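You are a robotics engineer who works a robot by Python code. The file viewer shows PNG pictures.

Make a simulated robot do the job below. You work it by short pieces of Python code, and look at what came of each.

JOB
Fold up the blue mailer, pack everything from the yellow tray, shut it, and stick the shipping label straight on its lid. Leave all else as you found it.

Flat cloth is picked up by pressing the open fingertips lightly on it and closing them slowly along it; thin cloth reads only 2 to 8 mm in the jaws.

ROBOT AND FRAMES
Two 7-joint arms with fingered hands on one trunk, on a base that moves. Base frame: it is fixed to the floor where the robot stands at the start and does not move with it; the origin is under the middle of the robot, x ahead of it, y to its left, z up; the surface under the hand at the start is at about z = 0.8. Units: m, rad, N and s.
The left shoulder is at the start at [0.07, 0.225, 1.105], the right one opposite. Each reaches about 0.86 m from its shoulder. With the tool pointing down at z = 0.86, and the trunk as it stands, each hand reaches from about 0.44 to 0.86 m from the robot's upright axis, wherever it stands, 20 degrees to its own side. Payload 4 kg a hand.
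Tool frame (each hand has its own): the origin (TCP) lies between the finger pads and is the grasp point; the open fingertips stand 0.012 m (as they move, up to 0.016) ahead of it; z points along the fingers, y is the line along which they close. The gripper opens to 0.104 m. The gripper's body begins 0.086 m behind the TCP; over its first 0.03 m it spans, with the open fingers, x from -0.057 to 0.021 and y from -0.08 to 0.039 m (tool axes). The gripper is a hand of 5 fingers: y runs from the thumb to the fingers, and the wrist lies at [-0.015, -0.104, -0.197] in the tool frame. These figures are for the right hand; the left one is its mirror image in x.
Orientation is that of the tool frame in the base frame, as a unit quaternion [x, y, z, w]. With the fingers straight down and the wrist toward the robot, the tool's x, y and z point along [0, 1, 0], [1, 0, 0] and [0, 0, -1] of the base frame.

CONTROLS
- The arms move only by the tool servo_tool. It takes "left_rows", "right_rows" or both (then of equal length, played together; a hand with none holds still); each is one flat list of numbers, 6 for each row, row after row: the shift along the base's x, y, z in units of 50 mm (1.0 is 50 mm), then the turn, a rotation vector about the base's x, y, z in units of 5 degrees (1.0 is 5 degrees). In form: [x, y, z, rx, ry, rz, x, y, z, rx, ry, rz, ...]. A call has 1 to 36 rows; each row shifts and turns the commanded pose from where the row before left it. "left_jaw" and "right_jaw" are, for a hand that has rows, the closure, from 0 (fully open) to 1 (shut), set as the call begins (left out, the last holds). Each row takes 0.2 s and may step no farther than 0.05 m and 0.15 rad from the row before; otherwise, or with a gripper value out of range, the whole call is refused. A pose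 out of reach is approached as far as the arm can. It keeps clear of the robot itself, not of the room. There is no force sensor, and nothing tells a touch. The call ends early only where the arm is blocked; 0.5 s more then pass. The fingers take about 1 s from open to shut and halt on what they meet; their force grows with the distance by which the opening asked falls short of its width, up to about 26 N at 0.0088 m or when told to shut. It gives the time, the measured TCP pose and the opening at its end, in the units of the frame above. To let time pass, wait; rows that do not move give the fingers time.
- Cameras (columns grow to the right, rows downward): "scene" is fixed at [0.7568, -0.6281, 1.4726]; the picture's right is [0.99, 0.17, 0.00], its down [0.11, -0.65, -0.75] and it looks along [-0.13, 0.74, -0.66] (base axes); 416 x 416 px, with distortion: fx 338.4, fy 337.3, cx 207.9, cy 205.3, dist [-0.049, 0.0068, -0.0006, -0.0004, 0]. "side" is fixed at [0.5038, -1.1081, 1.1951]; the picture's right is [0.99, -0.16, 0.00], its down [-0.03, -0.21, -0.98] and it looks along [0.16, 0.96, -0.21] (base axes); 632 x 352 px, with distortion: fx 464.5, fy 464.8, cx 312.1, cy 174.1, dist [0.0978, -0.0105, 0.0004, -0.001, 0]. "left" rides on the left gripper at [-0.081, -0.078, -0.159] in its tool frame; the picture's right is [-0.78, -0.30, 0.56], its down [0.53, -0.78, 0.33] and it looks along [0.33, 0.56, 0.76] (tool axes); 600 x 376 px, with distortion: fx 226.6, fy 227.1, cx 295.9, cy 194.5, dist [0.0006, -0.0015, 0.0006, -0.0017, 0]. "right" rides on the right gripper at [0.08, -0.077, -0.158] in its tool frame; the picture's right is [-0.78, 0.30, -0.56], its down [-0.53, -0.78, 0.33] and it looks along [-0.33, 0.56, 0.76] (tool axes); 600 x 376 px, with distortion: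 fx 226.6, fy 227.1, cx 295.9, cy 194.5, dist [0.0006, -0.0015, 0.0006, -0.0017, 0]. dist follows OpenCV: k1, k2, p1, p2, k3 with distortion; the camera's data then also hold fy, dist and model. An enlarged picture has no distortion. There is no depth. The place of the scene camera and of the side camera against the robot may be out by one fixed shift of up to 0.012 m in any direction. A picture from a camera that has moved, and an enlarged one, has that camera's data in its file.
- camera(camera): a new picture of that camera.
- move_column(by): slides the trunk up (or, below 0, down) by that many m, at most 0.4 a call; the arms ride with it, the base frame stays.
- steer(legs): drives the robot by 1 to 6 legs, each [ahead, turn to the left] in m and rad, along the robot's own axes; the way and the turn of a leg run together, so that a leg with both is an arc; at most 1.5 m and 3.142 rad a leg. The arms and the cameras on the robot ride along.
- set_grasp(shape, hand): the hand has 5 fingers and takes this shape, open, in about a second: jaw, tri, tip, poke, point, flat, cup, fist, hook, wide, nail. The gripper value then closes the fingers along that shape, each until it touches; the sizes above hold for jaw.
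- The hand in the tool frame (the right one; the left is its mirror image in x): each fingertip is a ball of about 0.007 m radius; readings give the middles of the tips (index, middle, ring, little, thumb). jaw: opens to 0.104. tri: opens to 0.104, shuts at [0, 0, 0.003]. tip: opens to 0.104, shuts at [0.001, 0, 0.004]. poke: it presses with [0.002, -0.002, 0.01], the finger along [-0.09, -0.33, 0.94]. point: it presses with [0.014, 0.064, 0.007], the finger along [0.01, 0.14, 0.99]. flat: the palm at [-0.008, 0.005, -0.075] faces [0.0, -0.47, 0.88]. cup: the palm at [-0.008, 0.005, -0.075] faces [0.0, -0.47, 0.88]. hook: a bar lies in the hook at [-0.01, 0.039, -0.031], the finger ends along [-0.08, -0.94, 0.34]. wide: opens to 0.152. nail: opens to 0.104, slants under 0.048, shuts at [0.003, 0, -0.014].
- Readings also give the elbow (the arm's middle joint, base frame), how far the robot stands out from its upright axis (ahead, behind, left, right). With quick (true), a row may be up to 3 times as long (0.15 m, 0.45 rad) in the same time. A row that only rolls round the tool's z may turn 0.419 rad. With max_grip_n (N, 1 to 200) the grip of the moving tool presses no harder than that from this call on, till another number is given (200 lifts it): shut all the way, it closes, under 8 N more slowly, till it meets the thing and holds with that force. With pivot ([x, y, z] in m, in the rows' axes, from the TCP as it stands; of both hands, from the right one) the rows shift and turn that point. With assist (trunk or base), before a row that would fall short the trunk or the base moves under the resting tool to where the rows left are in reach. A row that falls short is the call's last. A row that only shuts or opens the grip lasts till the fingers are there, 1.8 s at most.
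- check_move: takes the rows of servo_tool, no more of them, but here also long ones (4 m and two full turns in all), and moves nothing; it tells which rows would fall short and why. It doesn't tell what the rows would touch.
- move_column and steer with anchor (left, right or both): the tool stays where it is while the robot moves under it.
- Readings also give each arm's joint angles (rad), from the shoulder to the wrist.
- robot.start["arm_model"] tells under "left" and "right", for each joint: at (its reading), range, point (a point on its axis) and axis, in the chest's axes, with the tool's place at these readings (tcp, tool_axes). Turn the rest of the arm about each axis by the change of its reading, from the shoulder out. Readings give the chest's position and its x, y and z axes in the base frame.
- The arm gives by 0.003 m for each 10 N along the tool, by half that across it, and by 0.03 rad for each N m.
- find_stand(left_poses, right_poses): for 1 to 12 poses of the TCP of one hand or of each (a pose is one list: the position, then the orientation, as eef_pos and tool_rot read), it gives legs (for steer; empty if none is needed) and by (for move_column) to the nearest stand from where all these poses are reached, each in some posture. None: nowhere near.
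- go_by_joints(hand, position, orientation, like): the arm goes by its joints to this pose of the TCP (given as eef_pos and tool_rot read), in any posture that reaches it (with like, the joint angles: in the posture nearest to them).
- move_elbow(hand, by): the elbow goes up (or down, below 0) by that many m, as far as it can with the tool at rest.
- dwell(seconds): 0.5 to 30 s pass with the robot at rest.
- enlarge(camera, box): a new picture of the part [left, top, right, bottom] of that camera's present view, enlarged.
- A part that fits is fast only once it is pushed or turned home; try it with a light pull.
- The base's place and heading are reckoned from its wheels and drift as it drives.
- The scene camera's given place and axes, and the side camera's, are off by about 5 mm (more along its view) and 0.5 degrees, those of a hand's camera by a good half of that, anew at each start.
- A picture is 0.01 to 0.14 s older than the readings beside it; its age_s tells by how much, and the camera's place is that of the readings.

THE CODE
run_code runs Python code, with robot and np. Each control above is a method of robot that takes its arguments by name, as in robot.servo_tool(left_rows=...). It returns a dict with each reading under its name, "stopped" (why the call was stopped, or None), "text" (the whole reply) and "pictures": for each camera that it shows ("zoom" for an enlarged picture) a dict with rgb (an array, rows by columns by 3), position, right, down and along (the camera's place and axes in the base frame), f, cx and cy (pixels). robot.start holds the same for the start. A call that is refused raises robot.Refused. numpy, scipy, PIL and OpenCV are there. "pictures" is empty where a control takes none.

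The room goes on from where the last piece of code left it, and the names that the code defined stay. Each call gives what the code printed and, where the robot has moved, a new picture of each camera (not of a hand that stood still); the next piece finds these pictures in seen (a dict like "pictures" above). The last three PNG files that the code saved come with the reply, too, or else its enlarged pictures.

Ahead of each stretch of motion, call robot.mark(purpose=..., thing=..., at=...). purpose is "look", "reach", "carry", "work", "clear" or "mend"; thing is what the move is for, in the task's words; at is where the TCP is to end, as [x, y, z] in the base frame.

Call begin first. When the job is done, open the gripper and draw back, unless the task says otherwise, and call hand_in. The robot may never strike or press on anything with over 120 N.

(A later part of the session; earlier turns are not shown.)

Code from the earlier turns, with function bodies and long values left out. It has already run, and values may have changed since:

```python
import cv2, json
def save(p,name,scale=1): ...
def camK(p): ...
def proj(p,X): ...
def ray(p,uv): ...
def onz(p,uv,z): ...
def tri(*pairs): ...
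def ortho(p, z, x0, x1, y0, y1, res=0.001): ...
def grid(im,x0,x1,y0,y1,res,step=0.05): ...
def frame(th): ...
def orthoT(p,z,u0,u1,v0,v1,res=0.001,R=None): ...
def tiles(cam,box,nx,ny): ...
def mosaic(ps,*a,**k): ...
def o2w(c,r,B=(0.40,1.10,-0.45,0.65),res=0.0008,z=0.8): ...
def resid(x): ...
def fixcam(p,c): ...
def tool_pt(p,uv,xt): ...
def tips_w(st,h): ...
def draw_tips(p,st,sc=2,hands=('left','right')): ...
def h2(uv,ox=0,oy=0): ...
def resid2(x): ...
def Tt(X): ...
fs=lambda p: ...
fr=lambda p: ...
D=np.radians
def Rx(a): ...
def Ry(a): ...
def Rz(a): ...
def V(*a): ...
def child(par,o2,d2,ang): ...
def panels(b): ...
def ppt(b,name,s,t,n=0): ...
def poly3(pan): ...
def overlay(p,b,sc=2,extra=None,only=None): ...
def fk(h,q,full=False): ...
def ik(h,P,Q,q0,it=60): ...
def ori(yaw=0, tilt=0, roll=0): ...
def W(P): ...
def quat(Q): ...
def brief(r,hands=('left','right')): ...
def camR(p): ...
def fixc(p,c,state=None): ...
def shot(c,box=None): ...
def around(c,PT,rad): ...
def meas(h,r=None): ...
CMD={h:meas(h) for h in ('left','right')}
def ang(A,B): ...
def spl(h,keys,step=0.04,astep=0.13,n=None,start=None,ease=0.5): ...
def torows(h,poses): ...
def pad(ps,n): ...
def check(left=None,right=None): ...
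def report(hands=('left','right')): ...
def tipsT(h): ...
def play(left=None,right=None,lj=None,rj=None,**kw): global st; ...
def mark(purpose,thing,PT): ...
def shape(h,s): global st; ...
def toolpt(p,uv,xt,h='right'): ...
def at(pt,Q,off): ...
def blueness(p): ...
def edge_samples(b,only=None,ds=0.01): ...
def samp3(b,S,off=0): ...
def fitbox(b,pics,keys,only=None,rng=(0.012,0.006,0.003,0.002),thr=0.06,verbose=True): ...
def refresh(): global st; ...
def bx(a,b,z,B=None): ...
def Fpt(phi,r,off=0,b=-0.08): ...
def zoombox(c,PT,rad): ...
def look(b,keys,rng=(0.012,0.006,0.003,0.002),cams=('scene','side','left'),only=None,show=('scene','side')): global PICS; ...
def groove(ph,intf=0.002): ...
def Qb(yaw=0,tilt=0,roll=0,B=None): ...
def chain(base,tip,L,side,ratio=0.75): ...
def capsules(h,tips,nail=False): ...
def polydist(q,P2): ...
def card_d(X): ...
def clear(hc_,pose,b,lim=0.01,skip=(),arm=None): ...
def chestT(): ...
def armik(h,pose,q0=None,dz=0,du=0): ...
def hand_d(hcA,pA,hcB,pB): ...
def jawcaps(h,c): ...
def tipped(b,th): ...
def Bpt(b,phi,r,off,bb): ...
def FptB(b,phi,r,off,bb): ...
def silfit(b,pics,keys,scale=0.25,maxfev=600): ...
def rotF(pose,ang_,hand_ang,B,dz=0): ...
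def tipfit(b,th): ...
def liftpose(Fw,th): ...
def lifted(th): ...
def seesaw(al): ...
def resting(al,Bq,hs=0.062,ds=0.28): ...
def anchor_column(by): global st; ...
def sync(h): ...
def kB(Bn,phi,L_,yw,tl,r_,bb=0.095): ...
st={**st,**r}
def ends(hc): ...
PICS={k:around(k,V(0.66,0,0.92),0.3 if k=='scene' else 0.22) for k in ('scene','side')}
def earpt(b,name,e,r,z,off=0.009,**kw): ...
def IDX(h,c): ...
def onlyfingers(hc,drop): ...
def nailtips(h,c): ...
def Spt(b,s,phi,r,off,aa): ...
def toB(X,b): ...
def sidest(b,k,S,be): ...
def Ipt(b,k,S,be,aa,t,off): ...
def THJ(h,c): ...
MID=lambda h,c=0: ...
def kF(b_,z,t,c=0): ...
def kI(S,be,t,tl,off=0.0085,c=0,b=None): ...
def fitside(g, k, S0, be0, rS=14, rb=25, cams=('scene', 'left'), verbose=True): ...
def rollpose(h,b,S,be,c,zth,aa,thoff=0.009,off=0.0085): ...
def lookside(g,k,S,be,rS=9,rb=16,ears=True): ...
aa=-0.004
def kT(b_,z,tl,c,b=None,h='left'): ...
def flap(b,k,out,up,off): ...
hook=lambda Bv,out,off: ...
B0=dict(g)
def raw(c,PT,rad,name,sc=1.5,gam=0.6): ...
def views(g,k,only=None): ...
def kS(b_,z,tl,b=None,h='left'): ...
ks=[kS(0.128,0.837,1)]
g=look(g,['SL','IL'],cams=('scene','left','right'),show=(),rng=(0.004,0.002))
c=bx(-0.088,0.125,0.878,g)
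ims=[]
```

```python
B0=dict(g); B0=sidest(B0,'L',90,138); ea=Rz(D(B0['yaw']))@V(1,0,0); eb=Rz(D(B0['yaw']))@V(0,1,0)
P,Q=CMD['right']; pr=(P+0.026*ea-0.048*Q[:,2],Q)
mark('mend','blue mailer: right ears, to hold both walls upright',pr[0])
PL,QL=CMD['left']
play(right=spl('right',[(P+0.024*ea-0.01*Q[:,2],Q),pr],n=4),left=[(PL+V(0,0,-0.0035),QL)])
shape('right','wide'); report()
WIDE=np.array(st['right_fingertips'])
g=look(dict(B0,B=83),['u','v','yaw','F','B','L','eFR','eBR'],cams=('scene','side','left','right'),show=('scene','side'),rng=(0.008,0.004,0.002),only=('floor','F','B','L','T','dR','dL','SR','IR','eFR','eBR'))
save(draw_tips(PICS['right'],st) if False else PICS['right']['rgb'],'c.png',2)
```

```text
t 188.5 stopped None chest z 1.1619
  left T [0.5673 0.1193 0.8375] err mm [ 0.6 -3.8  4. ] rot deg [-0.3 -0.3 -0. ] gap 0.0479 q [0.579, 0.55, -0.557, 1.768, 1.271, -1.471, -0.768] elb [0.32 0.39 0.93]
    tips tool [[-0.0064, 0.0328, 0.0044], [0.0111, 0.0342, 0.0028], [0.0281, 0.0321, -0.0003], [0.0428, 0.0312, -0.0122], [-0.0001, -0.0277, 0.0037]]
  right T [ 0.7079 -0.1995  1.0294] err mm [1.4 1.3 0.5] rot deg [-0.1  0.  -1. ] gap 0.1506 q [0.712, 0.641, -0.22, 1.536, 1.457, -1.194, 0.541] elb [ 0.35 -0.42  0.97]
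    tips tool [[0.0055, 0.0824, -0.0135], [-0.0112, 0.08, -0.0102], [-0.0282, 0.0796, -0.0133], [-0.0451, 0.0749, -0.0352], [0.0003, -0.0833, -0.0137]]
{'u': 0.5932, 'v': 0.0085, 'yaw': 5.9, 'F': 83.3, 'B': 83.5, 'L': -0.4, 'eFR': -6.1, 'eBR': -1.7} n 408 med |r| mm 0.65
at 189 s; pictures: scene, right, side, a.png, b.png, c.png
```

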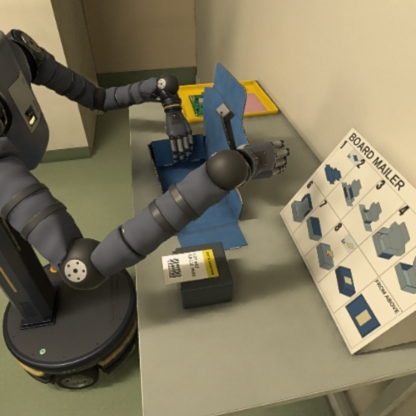

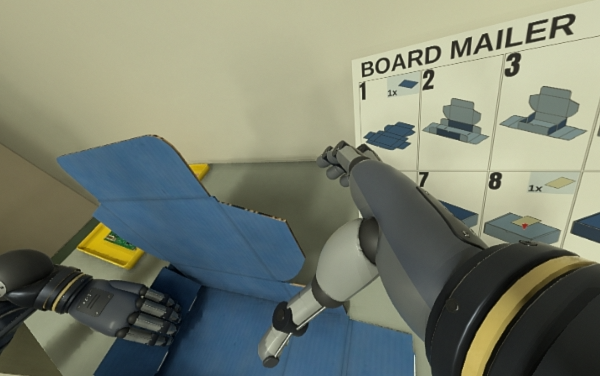

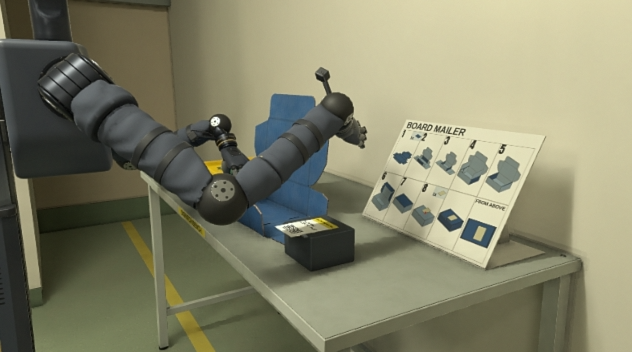

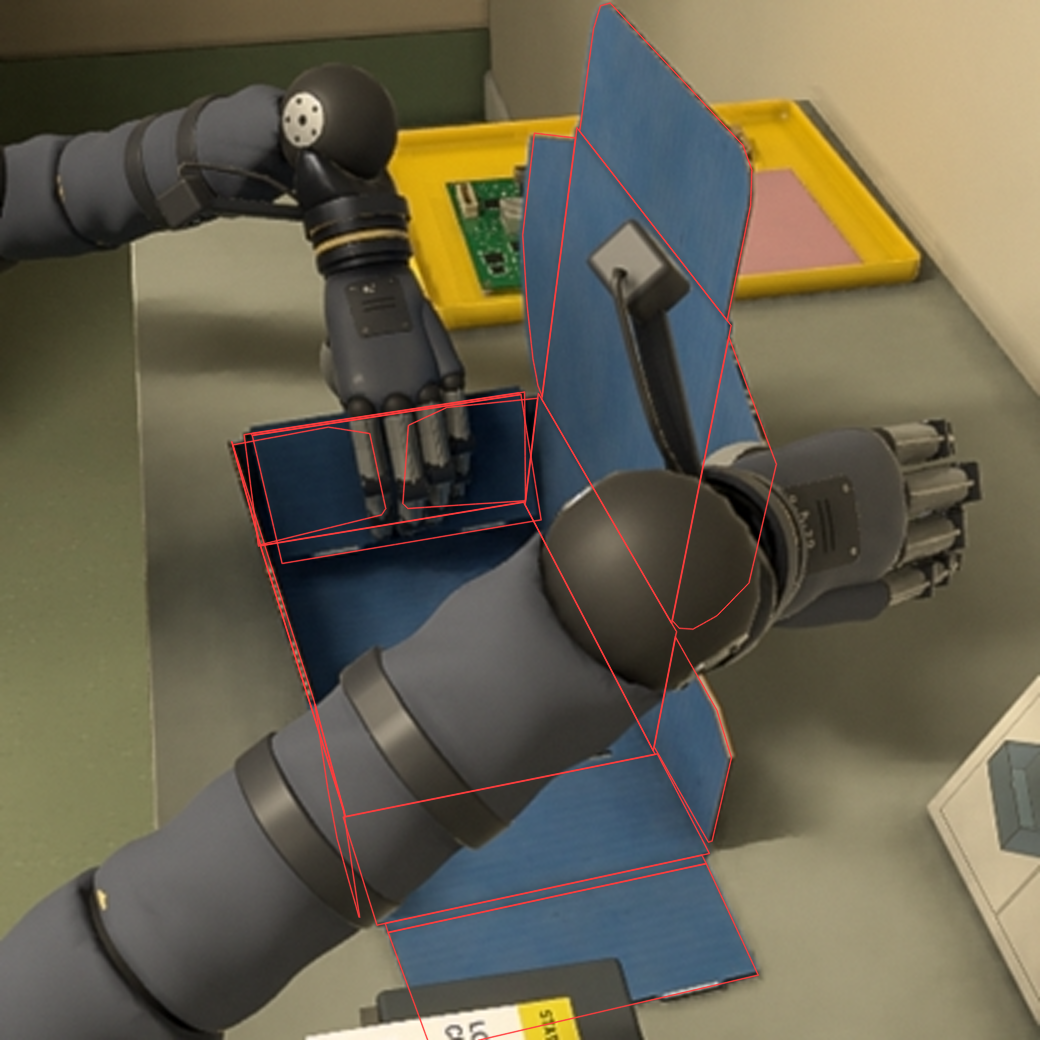

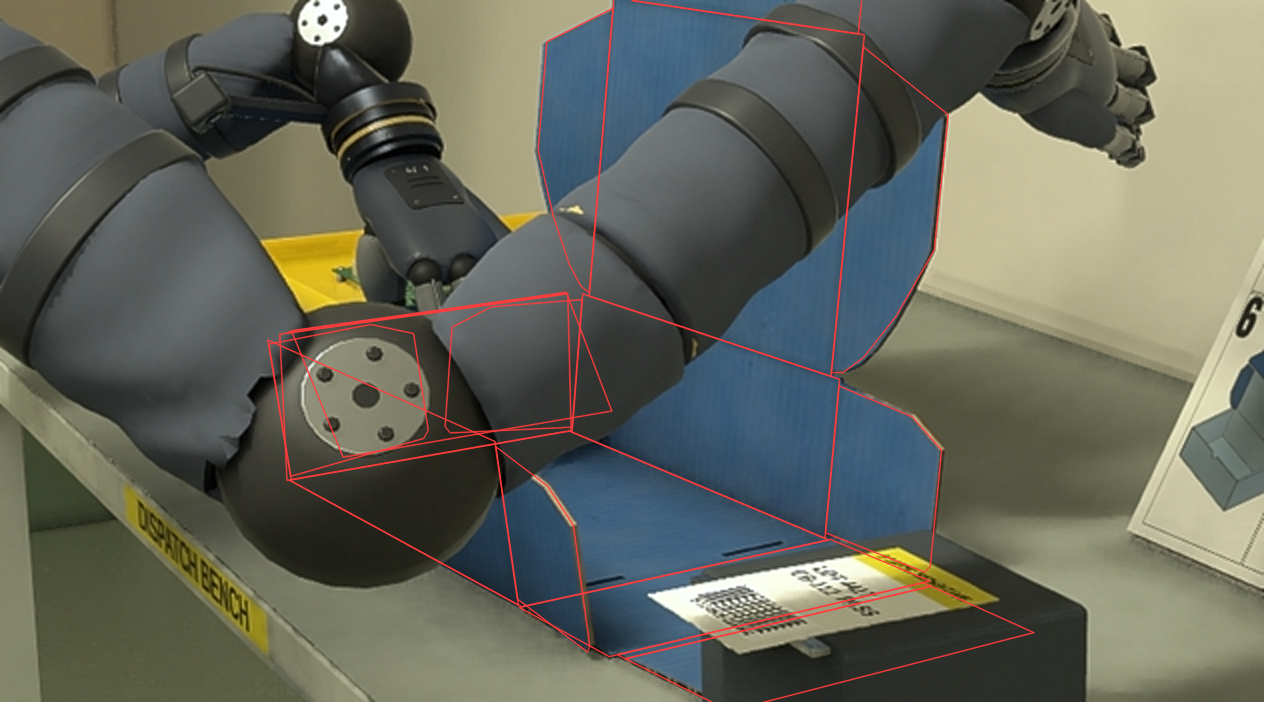

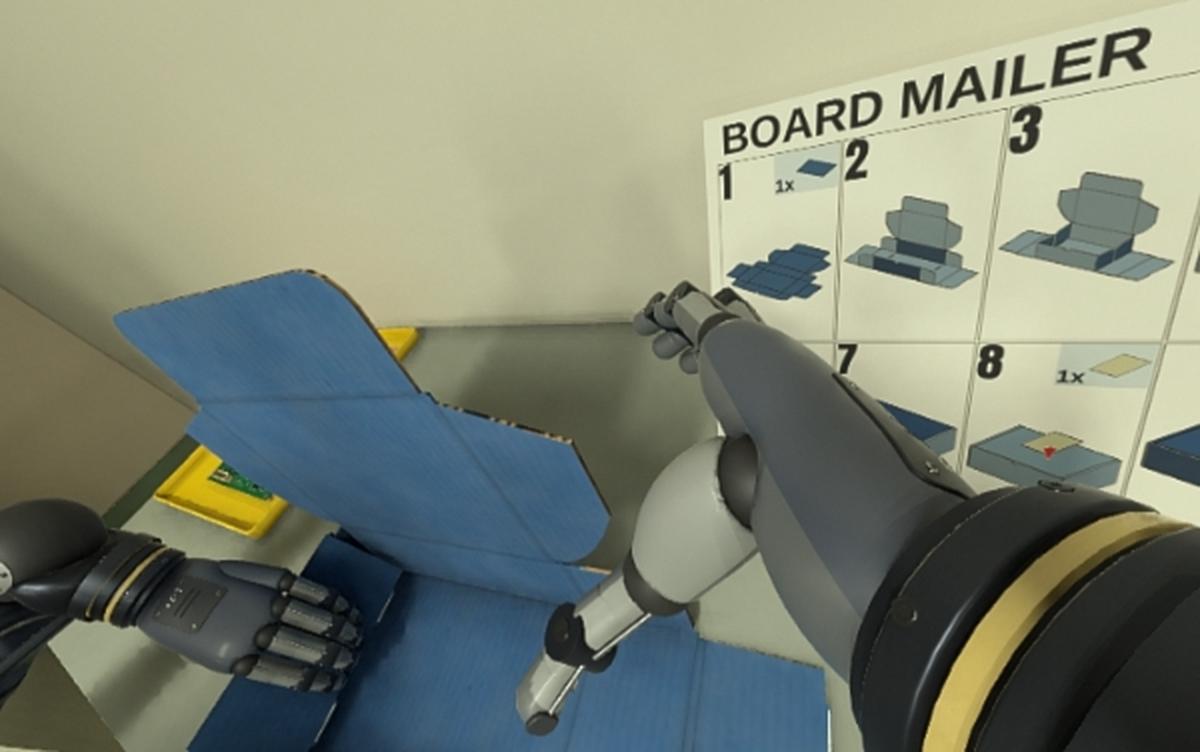

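```python
B0=sidest(dict(g),'L',90,138); ea=Rz(D(B0['yaw']))@V(1,0,0); eb=Rz(D(B0['yaw']))@V(0,1,0)
RW=capsules('right',WIDE); IW=WIDE[0]; TW=WIDE[4]
def pdist(hc,pose,b,name):
    nm,S,Rr=hc; X=pose[0]+S@pose[1].T; (o,e1,e2,nn),q=panels(b)[name]; Y=X-o; d=np.hypot(polydist(q,np.c_[Y@e1,Y@e2]),Y@nn)-Rr-0.0015; i=d.argmin(); return d[i],nm[i],(Y[i]@e1,Y[i]@e2,Y[i]@nn)
def push(hc,pose,b,name,e0,emax=150):
    e=e0
    while e<emax:
        d,n,y=pdist(hc,pose,dict(b,**{name:e}),name)
        if d>-0.0003: return e,n,np.round(y,3),round(d*1000)
        e+=1
    return e,None,None,None
def kW(a,b_,z,yw,tl=0,rl=12): return at(bx(a,b_,z,B0),Qb(yw,tl,rl,B0),IW)
K=[kW(0.150,-0.245,0.95,18,0,38),kW(0.135,-0.232,0.872,20,0,16),kW(0.122,-0.195,0.862,21),kW(0.088,-0.182,0.862,22),kW(0.046,-0.168,0.862,21),kW(0.047,-0.165,0.862,6),kW(0.066,-0.154,0.862,0,0,8)]
Rp=spl('right',K[:3],step=0.035); Rq=spl('right',K[3:],start=K[2],step=0.018,astep=0.09)
eB,eF=-2,-6
for i,p in enumerate(Rp+Rq):
    b=dict(B0,B=83.5 if i<len(Rp)+1 else 89,F=83.3 if i<len(Rp+Rq)-2 else 88)
    rB=push(RW,p,b,'eBR',max(-2,eB-20)); rF=push(RW,p,b,'eFR',-6); eB=rB[0]; b.update(eBR=rB[0],eFR=rF[0]); q,er,arm=armik('right',p)
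    print(i,np.round(toB(p[0]+p[1]@IW,B0),3),np.round(toB(p[0]+p[1]@TW,B0),3),rB,rF,clear(RW,p,b,0.012,skip=('eBR','eFR'),arm=arm))
print(np.round(q,2),hand_d(RW,p,capsules('left',st['left_fingertips']),meas('left'))); check(right=Rp+Rq)
```

```text
0 [ 0.169 -0.238  1.026] [ 0.004 -0.249  1.018] (-2, np.str_('ring_f2'), array([ 0.204,  0.129, -0.051]), 145) (-6, np.str_('th2'), array([0.204, 0.106, 0.129]), 178) []
1 [ 0.164 -0.245  1.006] [ 0.    -0.269  0.998] (-2, np.str_('ring_f2'), array([ 0.186,  0.138, -0.05 ]), 133) (-6, np.str_('th2'), array([0.185, 0.126, 0.125]), 169) []
2 [ 0.158 -0.249  0.983] [-0.003 -0.286  0.976] (-2, np.str_('ring_f2'), array([ 0.165,  0.144, -0.048]), 117) (-6, np.str_('th2'), array([0.164, 0.144, 0.121]), 158) []
3 [ 0.152 -0.247  0.958] [-0.006 -0.298  0.954] (-2, np.str_('mid2'), array([ 0.15 ,  0.129, -0.042]), 96) (-6, np.str_('th2'), array([0.142, 0.156, 0.118]), 149) []
4 [ 0.147 -0.243  0.931] [-0.009 -0.299  0.928] (-2, np.str_('mid2'), array([ 0.124,  0.126, -0.041]), 75) (-6, np.str_('th2'), array([0.117, 0.158, 0.112]), 135) []
5 [ 0.143 -0.239  0.902] [-0.012 -0.298  0.9  ] (-2, np.str_('idx2'), array([ 0.106,  0.11 , -0.038]), 53) (-6, np.str_('th2'), array([0.089, 0.157, 0.105]), 121) []
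6 [ 0.138 -0.235  0.879] [-0.016 -0.295  0.878] (-2, np.str_('idx2'), array([ 0.083,  0.106, -0.036]), 37) (-6, np.str_('th2'), array([0.067, 0.155, 0.098]), 112) []
7 [ 0.131 -0.224  0.868] [-0.022 -0.287  0.866] (-2, np.str_('idx2'), array([ 0.076,  0.097, -0.029]), 25) (-6, np.str_('th2'), array([0.057, 0.148, 0.09 ]), 101) []
8 [ 0.122 -0.195  0.862] [-0.031 -0.259  0.861] (-2, np.str_('idx1'), array([ 0.082,  0.069, -0.016]), 9) (-6, np.str_('th2'), array([0.052, 0.121, 0.078]), 77) []
9 [ 0.109 -0.19   0.862] [-0.043 -0.255  0.861] (2, np.str_('idx1'), array([ 0.081,  0.064, -0.008]), 0) (-6, np.str_('th2'), array([0.054, 0.119, 0.066]), 65) []
10 [ 0.095 -0.185  0.862] [-0.057 -0.251  0.861] (10, np.str_('idx1'), array([ 0.079,  0.058, -0.01 ]), 1) (-6, np.str_('th2'), array([0.055, 0.116, 0.051]), 51) []
11 [ 0.079 -0.179  0.862] [-0.073 -0.246  0.861] (28, np.str_('idx1'), array([ 0.079,  0.055, -0.01 ]), 1) (-6, np.str_('th2'), array([0.057, 0.112, 0.035]), 35) []
12 [ 0.059 -0.174  0.862] [-0.094 -0.239  0.861] (8, np.str_('ring_f2'), array([0.066, 0.081, 0.011]), 3) (-6, np.str_('th2'), array([0.06 , 0.108, 0.014]), 18) []
13 [ 0.046 -0.168  0.862] [-0.107 -0.233  0.861] (-2, np.str_('lit2'), array([0.071, 0.09 , 0.035]), 27) (-6, np.str_('th2'), array([0.066, 0.102, 0.003]), 8) []
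14 [ 0.045 -0.168  0.862] [-0.112 -0.219  0.861] (-2, np.str_('mid1'), array([0.073, 0.055, 0.04 ]), 31) (-3, np.str_('th2'), array([ 0.071,  0.088, -0.006]), 0) []
15 [ 0.046 -0.167  0.862] [-0.116 -0.205  0.861] (-2, np.str_('mid1'), array([0.073, 0.054, 0.041]), 32) (-3, np.str_('th1'), array([ 0.081,  0.073, -0.005]), 0) []
16 [ 0.047 -0.165  0.862] [-0.117 -0.189  0.861] (-2, np.str_('mid1'), array([0.073, 0.052, 0.042]), 32) (0, np.str_('th1'), array([ 0.086,  0.058, -0.006]), 0) []
17 [ 0.054 -0.16   0.862] [-0.112 -0.174  0.861] (-2, np.str_('mid1'), array([0.074, 0.047, 0.036]), 26) (0, np.str_('th1'), array([ 0.085,  0.043, -0.007]), 0) []
18 [ 0.066 -0.154  0.862] [-0.1   -0.159  0.861] (-2, np.str_('mid1'), array([0.075, 0.041, 0.024]), 15) (27, np.str_('th1'), array([ 0.085,  0.027, -0.008]), 0) []
[ 0.66  0.78 -0.87  2.07  0.59 -1.31  0.94] cam/idx0 192
check(19 rows): every row is in reach
at 189 s; pictures: scene, side
```

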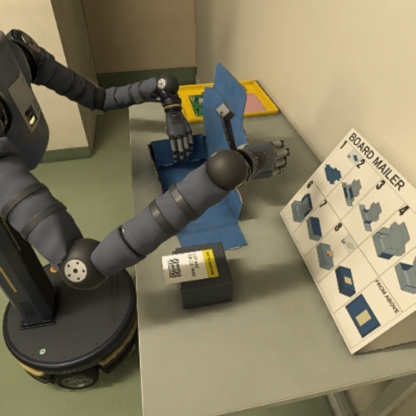

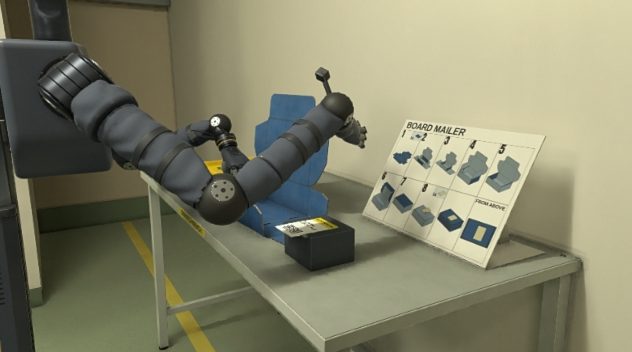

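```python
def push(hc,pose,b,name,etop=110,emin=-7):
    last=None
    for e in np.arange(etop,emin,-1.5):
        d,n,y=pdist(hc,pose,dict(b,**{name:e}),name)
        if d<0: return round(e+0.7),str(n),np.round(y,3).tolist()
    return emin,None,None
K=[kW(0.150,-0.245,0.95,18,0,38),kW(0.133,-0.230,0.872,20,0,16),kW(0.120,-0.192,0.861,21),kW(0.088,-0.180,0.861,22),kW(0.050,-0.168,0.861,21),kW(0.050,-0.165,0.861,7),kW(0.070,-0.158,0.861,0,0,8)]
Rp=spl('right',K[:3],step=0.04); Rq=spl('right',K[3:],start=K[2],step=0.018,astep=0.09)
for i,p in enumerate(Rq):
    b=dict(B0,B=89,F=83.3 if i<len(Rq)-2 else 88)
    rB=push(RW,p,b,'eBR'); rF=push(RW,p,b,'eFR'); b.update(eBR=rB[0],eFR=rF[0])
    print(i,np.round(toB(p[0]+p[1]@IW,B0),3),np.round(toB(p[0]+p[1]@TW,B0),3),rB,rF,clear(RW,p,b,0.012,skip=('eBR','eFR')))
```

```text
0 [ 0.108 -0.188  0.861] [-0.044 -0.253  0.86 ] (-3, 'idx1', [0.079, 0.062, -0.008]) (-7, None, None) []
1 [ 0.094 -0.182  0.861] [-0.058 -0.249  0.86 ] (10, 'idx1', [0.078, 0.056, -0.008]) (-7, None, None) []
2 [ 0.079 -0.177  0.861] [-0.073 -0.244  0.86 ] (28, 'idx1', [0.078, 0.053, -0.009]) (-7, None, None) []
3 [ 0.06  -0.173  0.861] [-0.092 -0.238  0.86 ] (46, 'idx1', [0.078, 0.058, -0.008]) (-7, None, None) []
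4 [ 0.05  -0.168  0.861] [-0.103 -0.231  0.86 ] (57, 'idx1', [0.078, 0.061, -0.009]) (-7, None, None) []
5 [ 0.049 -0.168  0.861] [-0.109 -0.218  0.86 ] (57, 'idx1', [0.078, 0.062, -0.008]) (0, 'th2', [0.07, 0.086, -0.006]) []
6 [ 0.049 -0.167  0.861] [-0.113 -0.203  0.86 ] (60, 'idx1', [0.078, 0.061, -0.009]) (1, 'th1', [0.08, 0.071, -0.006]) []
7 [ 0.05  -0.165  0.861] [-0.114 -0.189  0.86 ] (61, 'idx1', [0.078, 0.058, -0.009]) (4, 'th1', [0.084, 0.057, -0.006]) []
8 [ 0.058 -0.161  0.861] [-0.107 -0.175  0.86 ] (61, 'idx1', [0.078, 0.049, -0.009]) (7, 'th1', [0.084, 0.044, -0.008]) []
9 [ 0.07  -0.158  0.861] [-0.096 -0.163  0.86 ] (58, 'idx1', [0.082, 0.04, -0.008]) (31, 'th1', [0.083, 0.032, -0.009]) []
at 189 s; pictures: none, as the robot has not moved
```

```python
K=K[:4]+[kW(0.056,-0.174,0.861,23),kW(0.039,-0.166,0.861,20),kW(0.042,-0.165,0.861,7),kW(0.068,-0.158,0.861,0,0,8)]
Rq=spl('right',K[3:],start=K[2],step=0.018,astep=0.09)
for i,p in enumerate(Rq[3:]):
    b=dict(B0,B=89,F=83.3); print(np.round(toB(p[0]+p[1]@IW,B0),3),np.round(toB(p[0]+p[1]@TW,B0),3),push(RW,p,b,'eBR'),round(pdist(RW,p,b,'eFR')[0]*1000))
mark('mend','blue mailer: hold front and back walls upright by right ears',K[-1][0])
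play(right=Rp+Rq)
play(right=[K[-1]]*2,rj=0.12,max_grip_n=8); report()
g=look(dict(B0,B=88,F=87,eBR=62,eFR=40),['u','v','yaw','F','B','L','eFR','eBR'],cams=('scene','side','left','right'),show=('scene',),rng=(0.012,0.006,0.003,0.002),only=('floor','F','B','L','T','dR','dL','SR','IR','eFR','eBR'))
save(overlay(PICS['left'],g,2,only=('F','eFR','eBR','floor')),'b.png'); save(overlay(PICS['right'],g,2,only=('F','eFR','eBR','floor')),'c.png')
```

```text
[ 0.064 -0.176  0.861] [-0.087 -0.244  0.86 ] (42, 'idx1', [0.078, 0.058, -0.009]) 26
[ 0.048 -0.172  0.861] [-0.103 -0.239  0.86 ] (54, 'idx1', [0.078, 0.065, -0.008]) 15
[ 0.039 -0.166  0.861] [-0.116 -0.226  0.86 ] (63, 'idx2', [0.059, 0.062, -0.007]) 3
[ 0.04  -0.166  0.861] [-0.119 -0.212  0.86 ] (63, 'idx2', [0.059, 0.061, -0.008]) 1
[ 0.041 -0.166  0.861] [-0.121 -0.2    0.86 ] (63, 'idx1', [0.077, 0.067, -0.008]) 0
[ 0.043 -0.164  0.861] [-0.121 -0.187  0.86 ] (64, 'idx1', [0.077, 0.064, -0.009]) -2
[ 0.054 -0.161  0.861] [-0.111 -0.174  0.86 ] (63, 'idx1', [0.078, 0.053, -0.008]) -8
[ 0.068 -0.158  0.861] [-0.098 -0.163  0.86 ] (60, 'idx1', [0.082, 0.042, -0.008]) -7
t 195.6 stopped None chest z 1.1609
  left T [0.5682 0.1238 0.8347] err mm [1.5 0.7 1.2] rot deg [ 0.4 -0.2 -0.3] gap 0.0409 q [0.579, 0.553, -0.56, 1.765, 1.267, -1.478, -0.771] elb [0.32 0.39 0.93]
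    tips tool [[-0.0068, 0.0297, 0.0044], [0.0111, 0.0314, 0.0043], [0.0284, 0.029, -0.0007], [0.0423, 0.0267, -0.0129], [-0.0007, -0.0249, 0.0034]]
  right T [ 0.597  -0.1523  0.8484] err mm [1.6 1.4 1.5] rot deg [ 0.1 -0.5 -0.4] gap 0.1332 q [0.449, 0.613, -0.569, 2.066, 0.503, -1.426, 0.724] elb [ 0.29 -0.41  0.92]
    tips tool [[0.0066, 0.0751, -0.0085], [-0.0105, 0.0728, -0.0048], [-0.0274, 0.0731, -0.0086], [-0.0432, 0.0679, -0.0266], [0.0005, -0.0729, -0.0075]]
{'u': 0.5864, 'v': 0.0111, 'yaw': 2.7, 'F': 83.3, 'B': 91.6, 'L': -0.7, 'eFR': 51.6, 'eBR': 47.8} n 405 med |r| mm 0.68
at 196 s; pictures: scene, right, left, side, a.png, b.png, c.png
```

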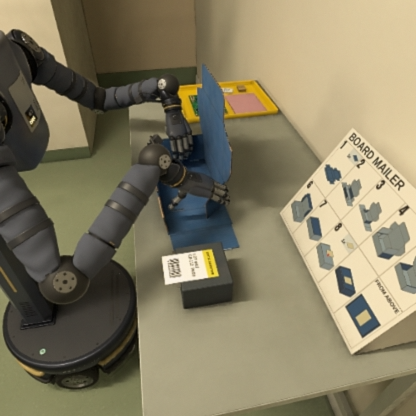

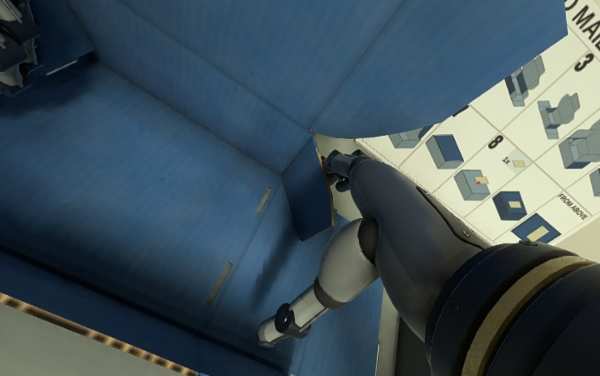

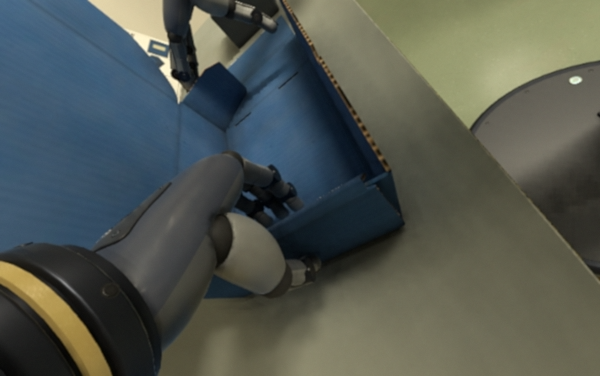

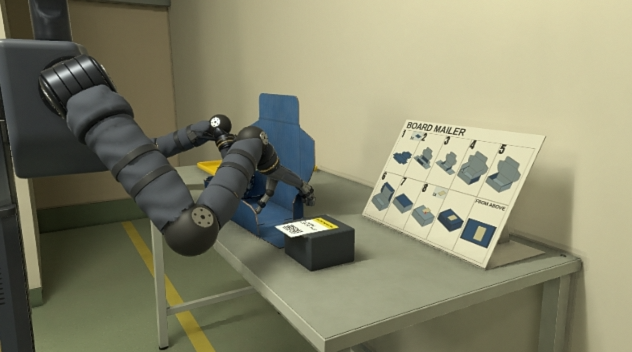

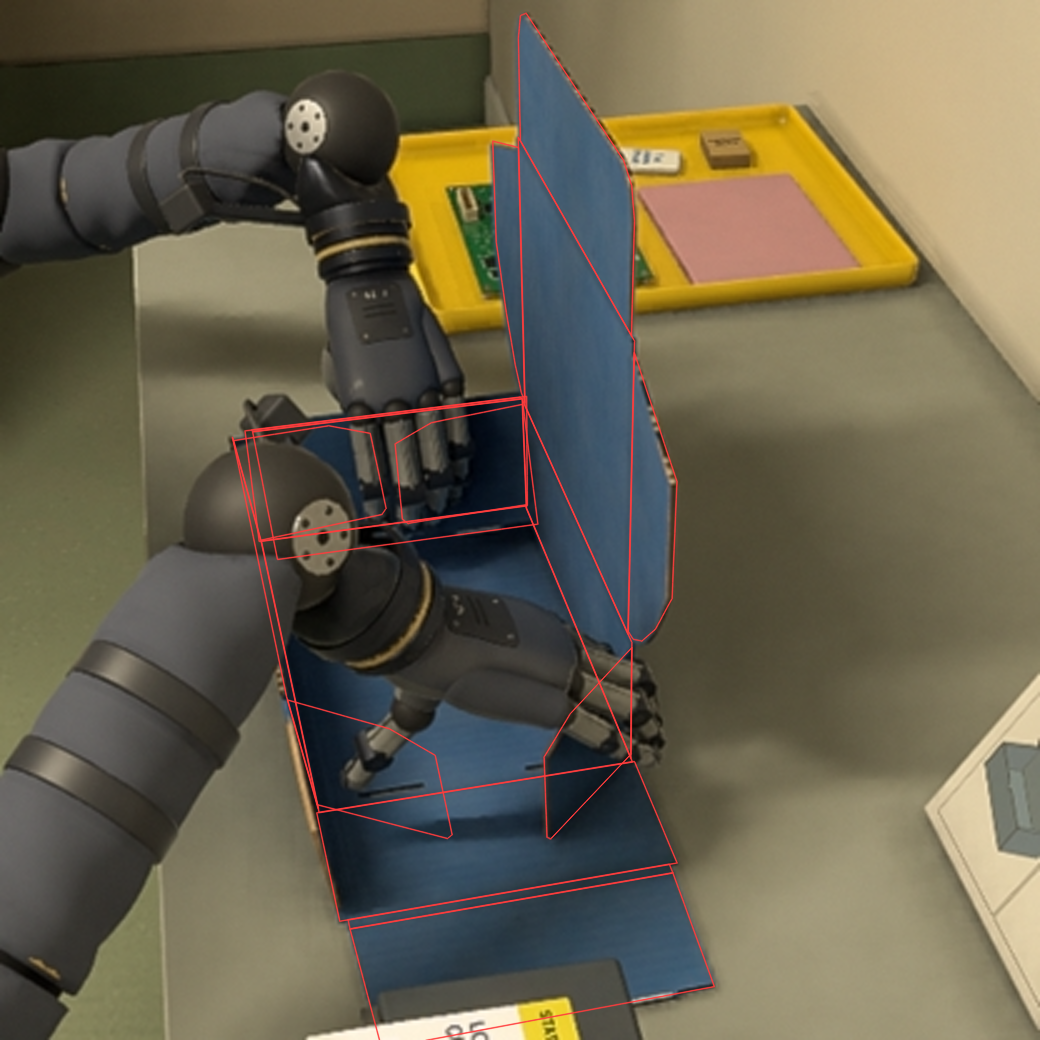

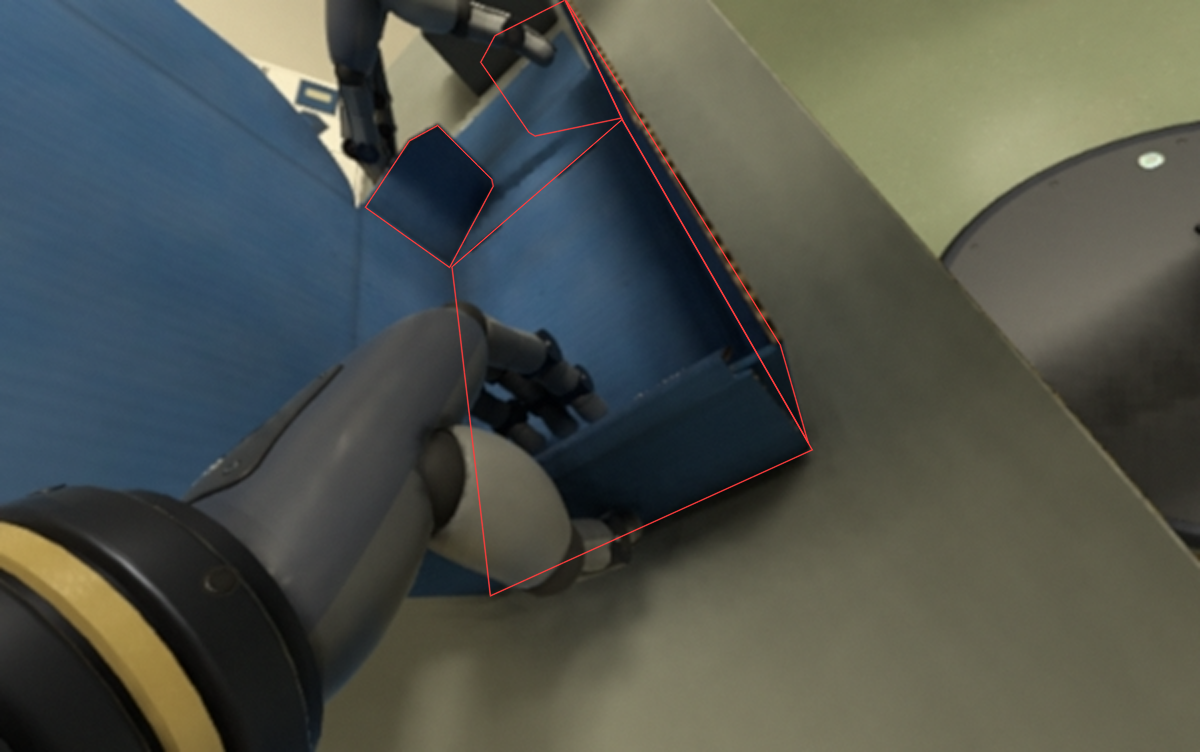

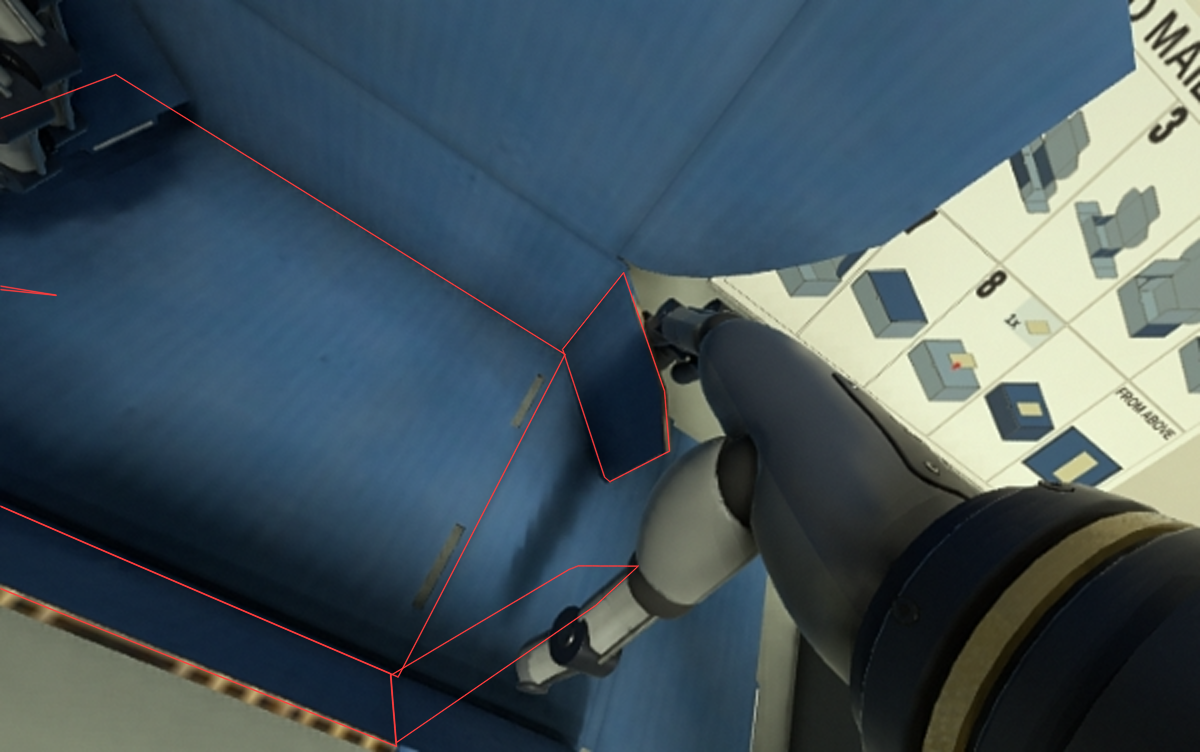

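```python
g.update(eFR=-6); print([np.round(toB(x,g),3) for x in tipsT('left')]); print([np.round(toB(x,g),3) for x in tipsT('right')])
g=sidest(g,'L',90,143)
g=look(g,['IL'],cams=('scene','left','right'),show=(),rng=(0.006,0.003,0.002)); print(toB(ppt(g,'IL',0,0.0808),g))
save(overlay(raw('scene',bx(0,0.11,0.85,g),0.09,''),g,2,only=('IL',)),'a.png')
save(overlay(raw('right',bx(0,0.09,0.83,g),0.06,''),g,1.5,only=('IL',)),'b.png')
save(overlay(raw('left',bx(-0.04,0.11,0.86,g),0.05,''),g,1.5,only=('x',)),'c.png')
```

```text
[array([-0.018,  0.083,  0.831]), array([0.   , 0.083, 0.831]), array([0.017, 0.086, 0.836]), array([0.031, 0.089, 0.848]), array([-0.015,  0.138,  0.831])]
[array([ 0.077, -0.155,  0.858]), array([ 0.076, -0.171,  0.852]), array([ 0.077, -0.189,  0.854]), array([ 0.073, -0.207,  0.869]), array([-0.07 , -0.168,  0.855])]
{'IL': 73.6} n 362 med |r| mm 0.77
[8.30396740e-17 8.09915341e-02 8.20839996e-01]
at 196 s; pictures: a.png, b.png, c.png
```

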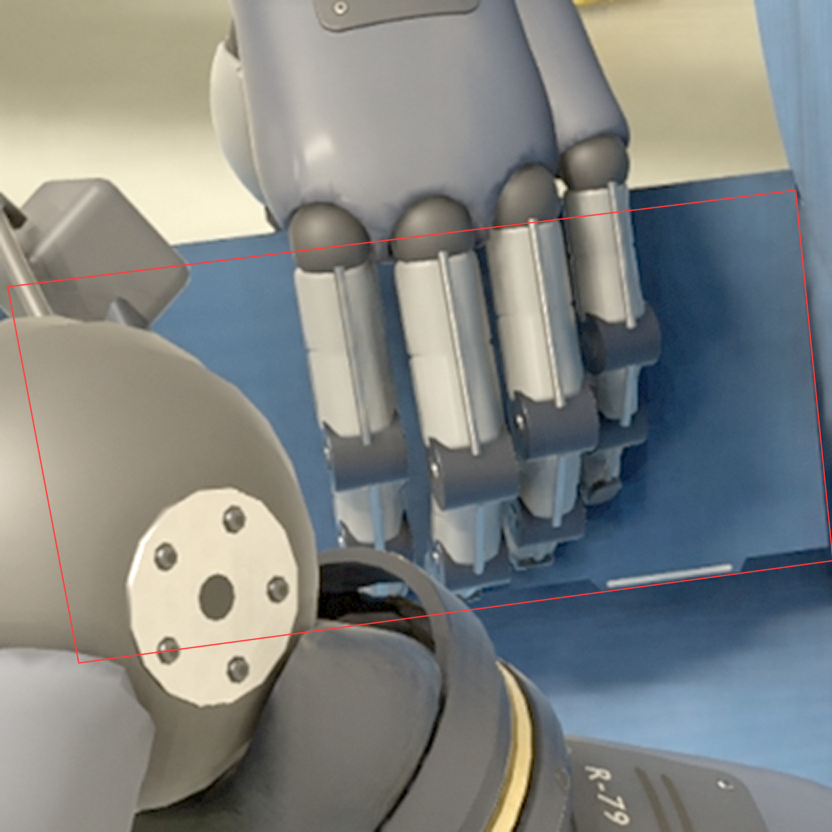

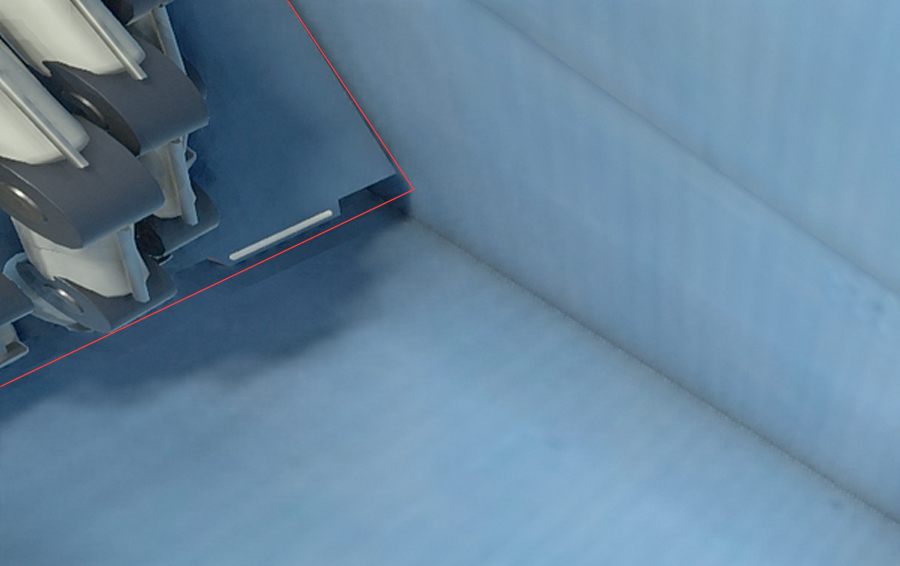

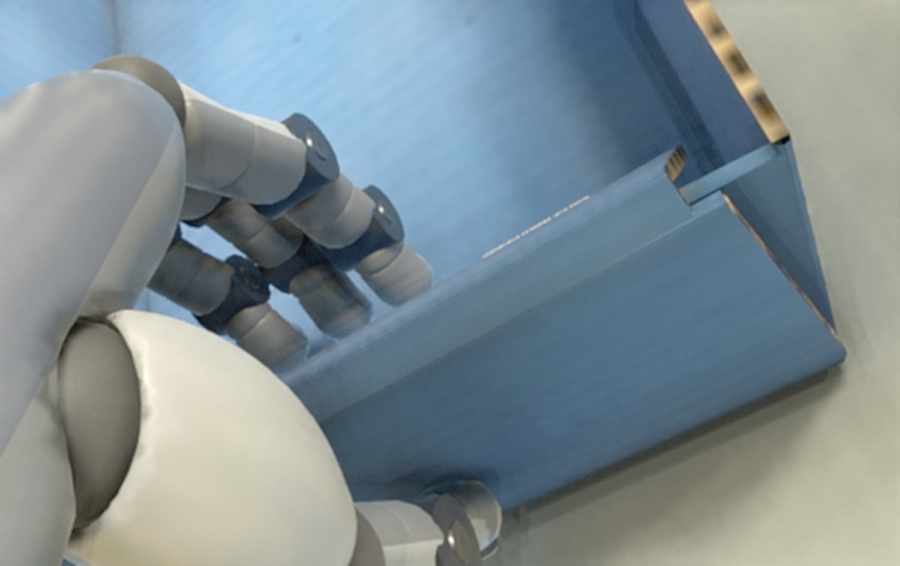

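```python
B0=dict(g); ea=Rz(D(B0['yaw']))@V(1,0,0); eb=Rz(D(B0['yaw']))@V(0,1,0)
K=[kW(0.072,-0.166,0.860,3,-13,8),kW(0.054,-0.166,0.860,3,-15,8),kW(0.036,-0.156,0.860,2,-14,8)]
Rq=spl('right',K,step=0.016,astep=0.1)
for p in Rq:
    b=dict(B0,B=91); print(np.round(toB(p[0]+p[1]@IW,B0),3),np.round(toB(p[0]+p[1]@TW,B0),3),push(RW,p,b,'eBR'),clear(RW,p,b,0.012,skip=('eBR',)))
if check(right=Rq):
    mark('mend','blue mailer: right thumb over front right ear',K[-1][0]); play(right=Rq,rj=0.0); report()
    g=look(dict(B0,eBR=70),['u','v','yaw','F','B','L','eFR','eBR'],cams=('scene','side','left','right'),show=('scene',),rng=(0.012,0.006,0.003,0.002),only=('floor','F','B','L','T','dR','dL','SR','IR','eFR','eBR'))
    print([np.round(toB(x,g),3) for x in tipsT('right')],toB(ppt(g,'eFR',0.079,0.025),g))
    save(overlay(PICS['right'],g,2,only=('F','eFR','eBR','floor')),'c.png')
```

```text
[ 0.082 -0.161  0.862] [-0.082 -0.177  0.873] (34, 'idx1', [0.081, 0.032, -0.009]) ['eFR/th2 11']
[ 0.078 -0.165  0.862] [-0.085 -0.182  0.886] (34, 'idx1', [0.081, 0.037, -0.009]) ['eFR/th2 11']
[ 0.071 -0.166  0.86 ] [-0.09  -0.185  0.897] (40, 'idx1', [0.079, 0.04, -0.009]) []
[ 0.056 -0.166  0.86 ] [-0.103 -0.186  0.902] (52, 'idx1', [0.079, 0.048, -0.008]) []
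[ 0.045 -0.163  0.861] [-0.115 -0.181  0.901] (63, 'idx1', [0.08, 0.055, -0.009]) []
[ 0.036 -0.156  0.86 ] [-0.124 -0.172  0.899] (72, 'idx1', [0.079, 0.059, -0.008]) []
check(6 rows): every row is in reach
t 197.6 stopped None chest z 1.1609
  left T [0.5679 0.1232 0.8351] err mm [1.1 0.1 1.6] rot deg [ 0.3  0.1 -0.3] gap 0.0407 q [0.579, 0.553, -0.56, 1.765, 1.267, -1.478, -0.771] elb [0.32 0.39 0.93]
    tips tool [[-0.0073, 0.0286, 0.0038], [0.0111, 0.0314, 0.0043], [0.0284, 0.029, -0.0007], [0.0423, 0.0267, -0.0129], [-0.0007, -0.0249, 0.0034]]
  right T [ 0.5472 -0.1556  0.8652] err mm [-0.3  0.6 -0.8] rot deg [-0.1 -0.5 -0.5] gap 0.1516 q [0.532, 0.609, -0.557, 2.105, 0.716, -1.716, 0.766] elb [ 0.31 -0.41  0.93]
    tips tool [[0.0053, 0.0819, -0.0139], [-0.0111, 0.0831, -0.0127], [-0.0284, 0.0839, -0.0164], [-0.0453, 0.0754, -0.0357], [0.0001, -0.0832, -0.0149]]
{'u': 0.585, 'v': 0.0092, 'yaw': 1.7, 'F': 83.0, 'B': 92.2, 'L': -1.5, 'eFR': -0.6, 'eBR': 73.2} n 468 med |r| mm 0.68
[array([ 0.04 , -0.154,  0.86 ]), array([ 0.041, -0.17 ,  0.857]), array([ 0.044, -0.187,  0.858]), array([ 0.041, -0.207,  0.876]), array([-0.12 , -0.172,  0.899])] [-0.09904366 -0.15529851  0.8798848 ]
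at 198 s; pictures: scene, right, side, a.png, c.png
```

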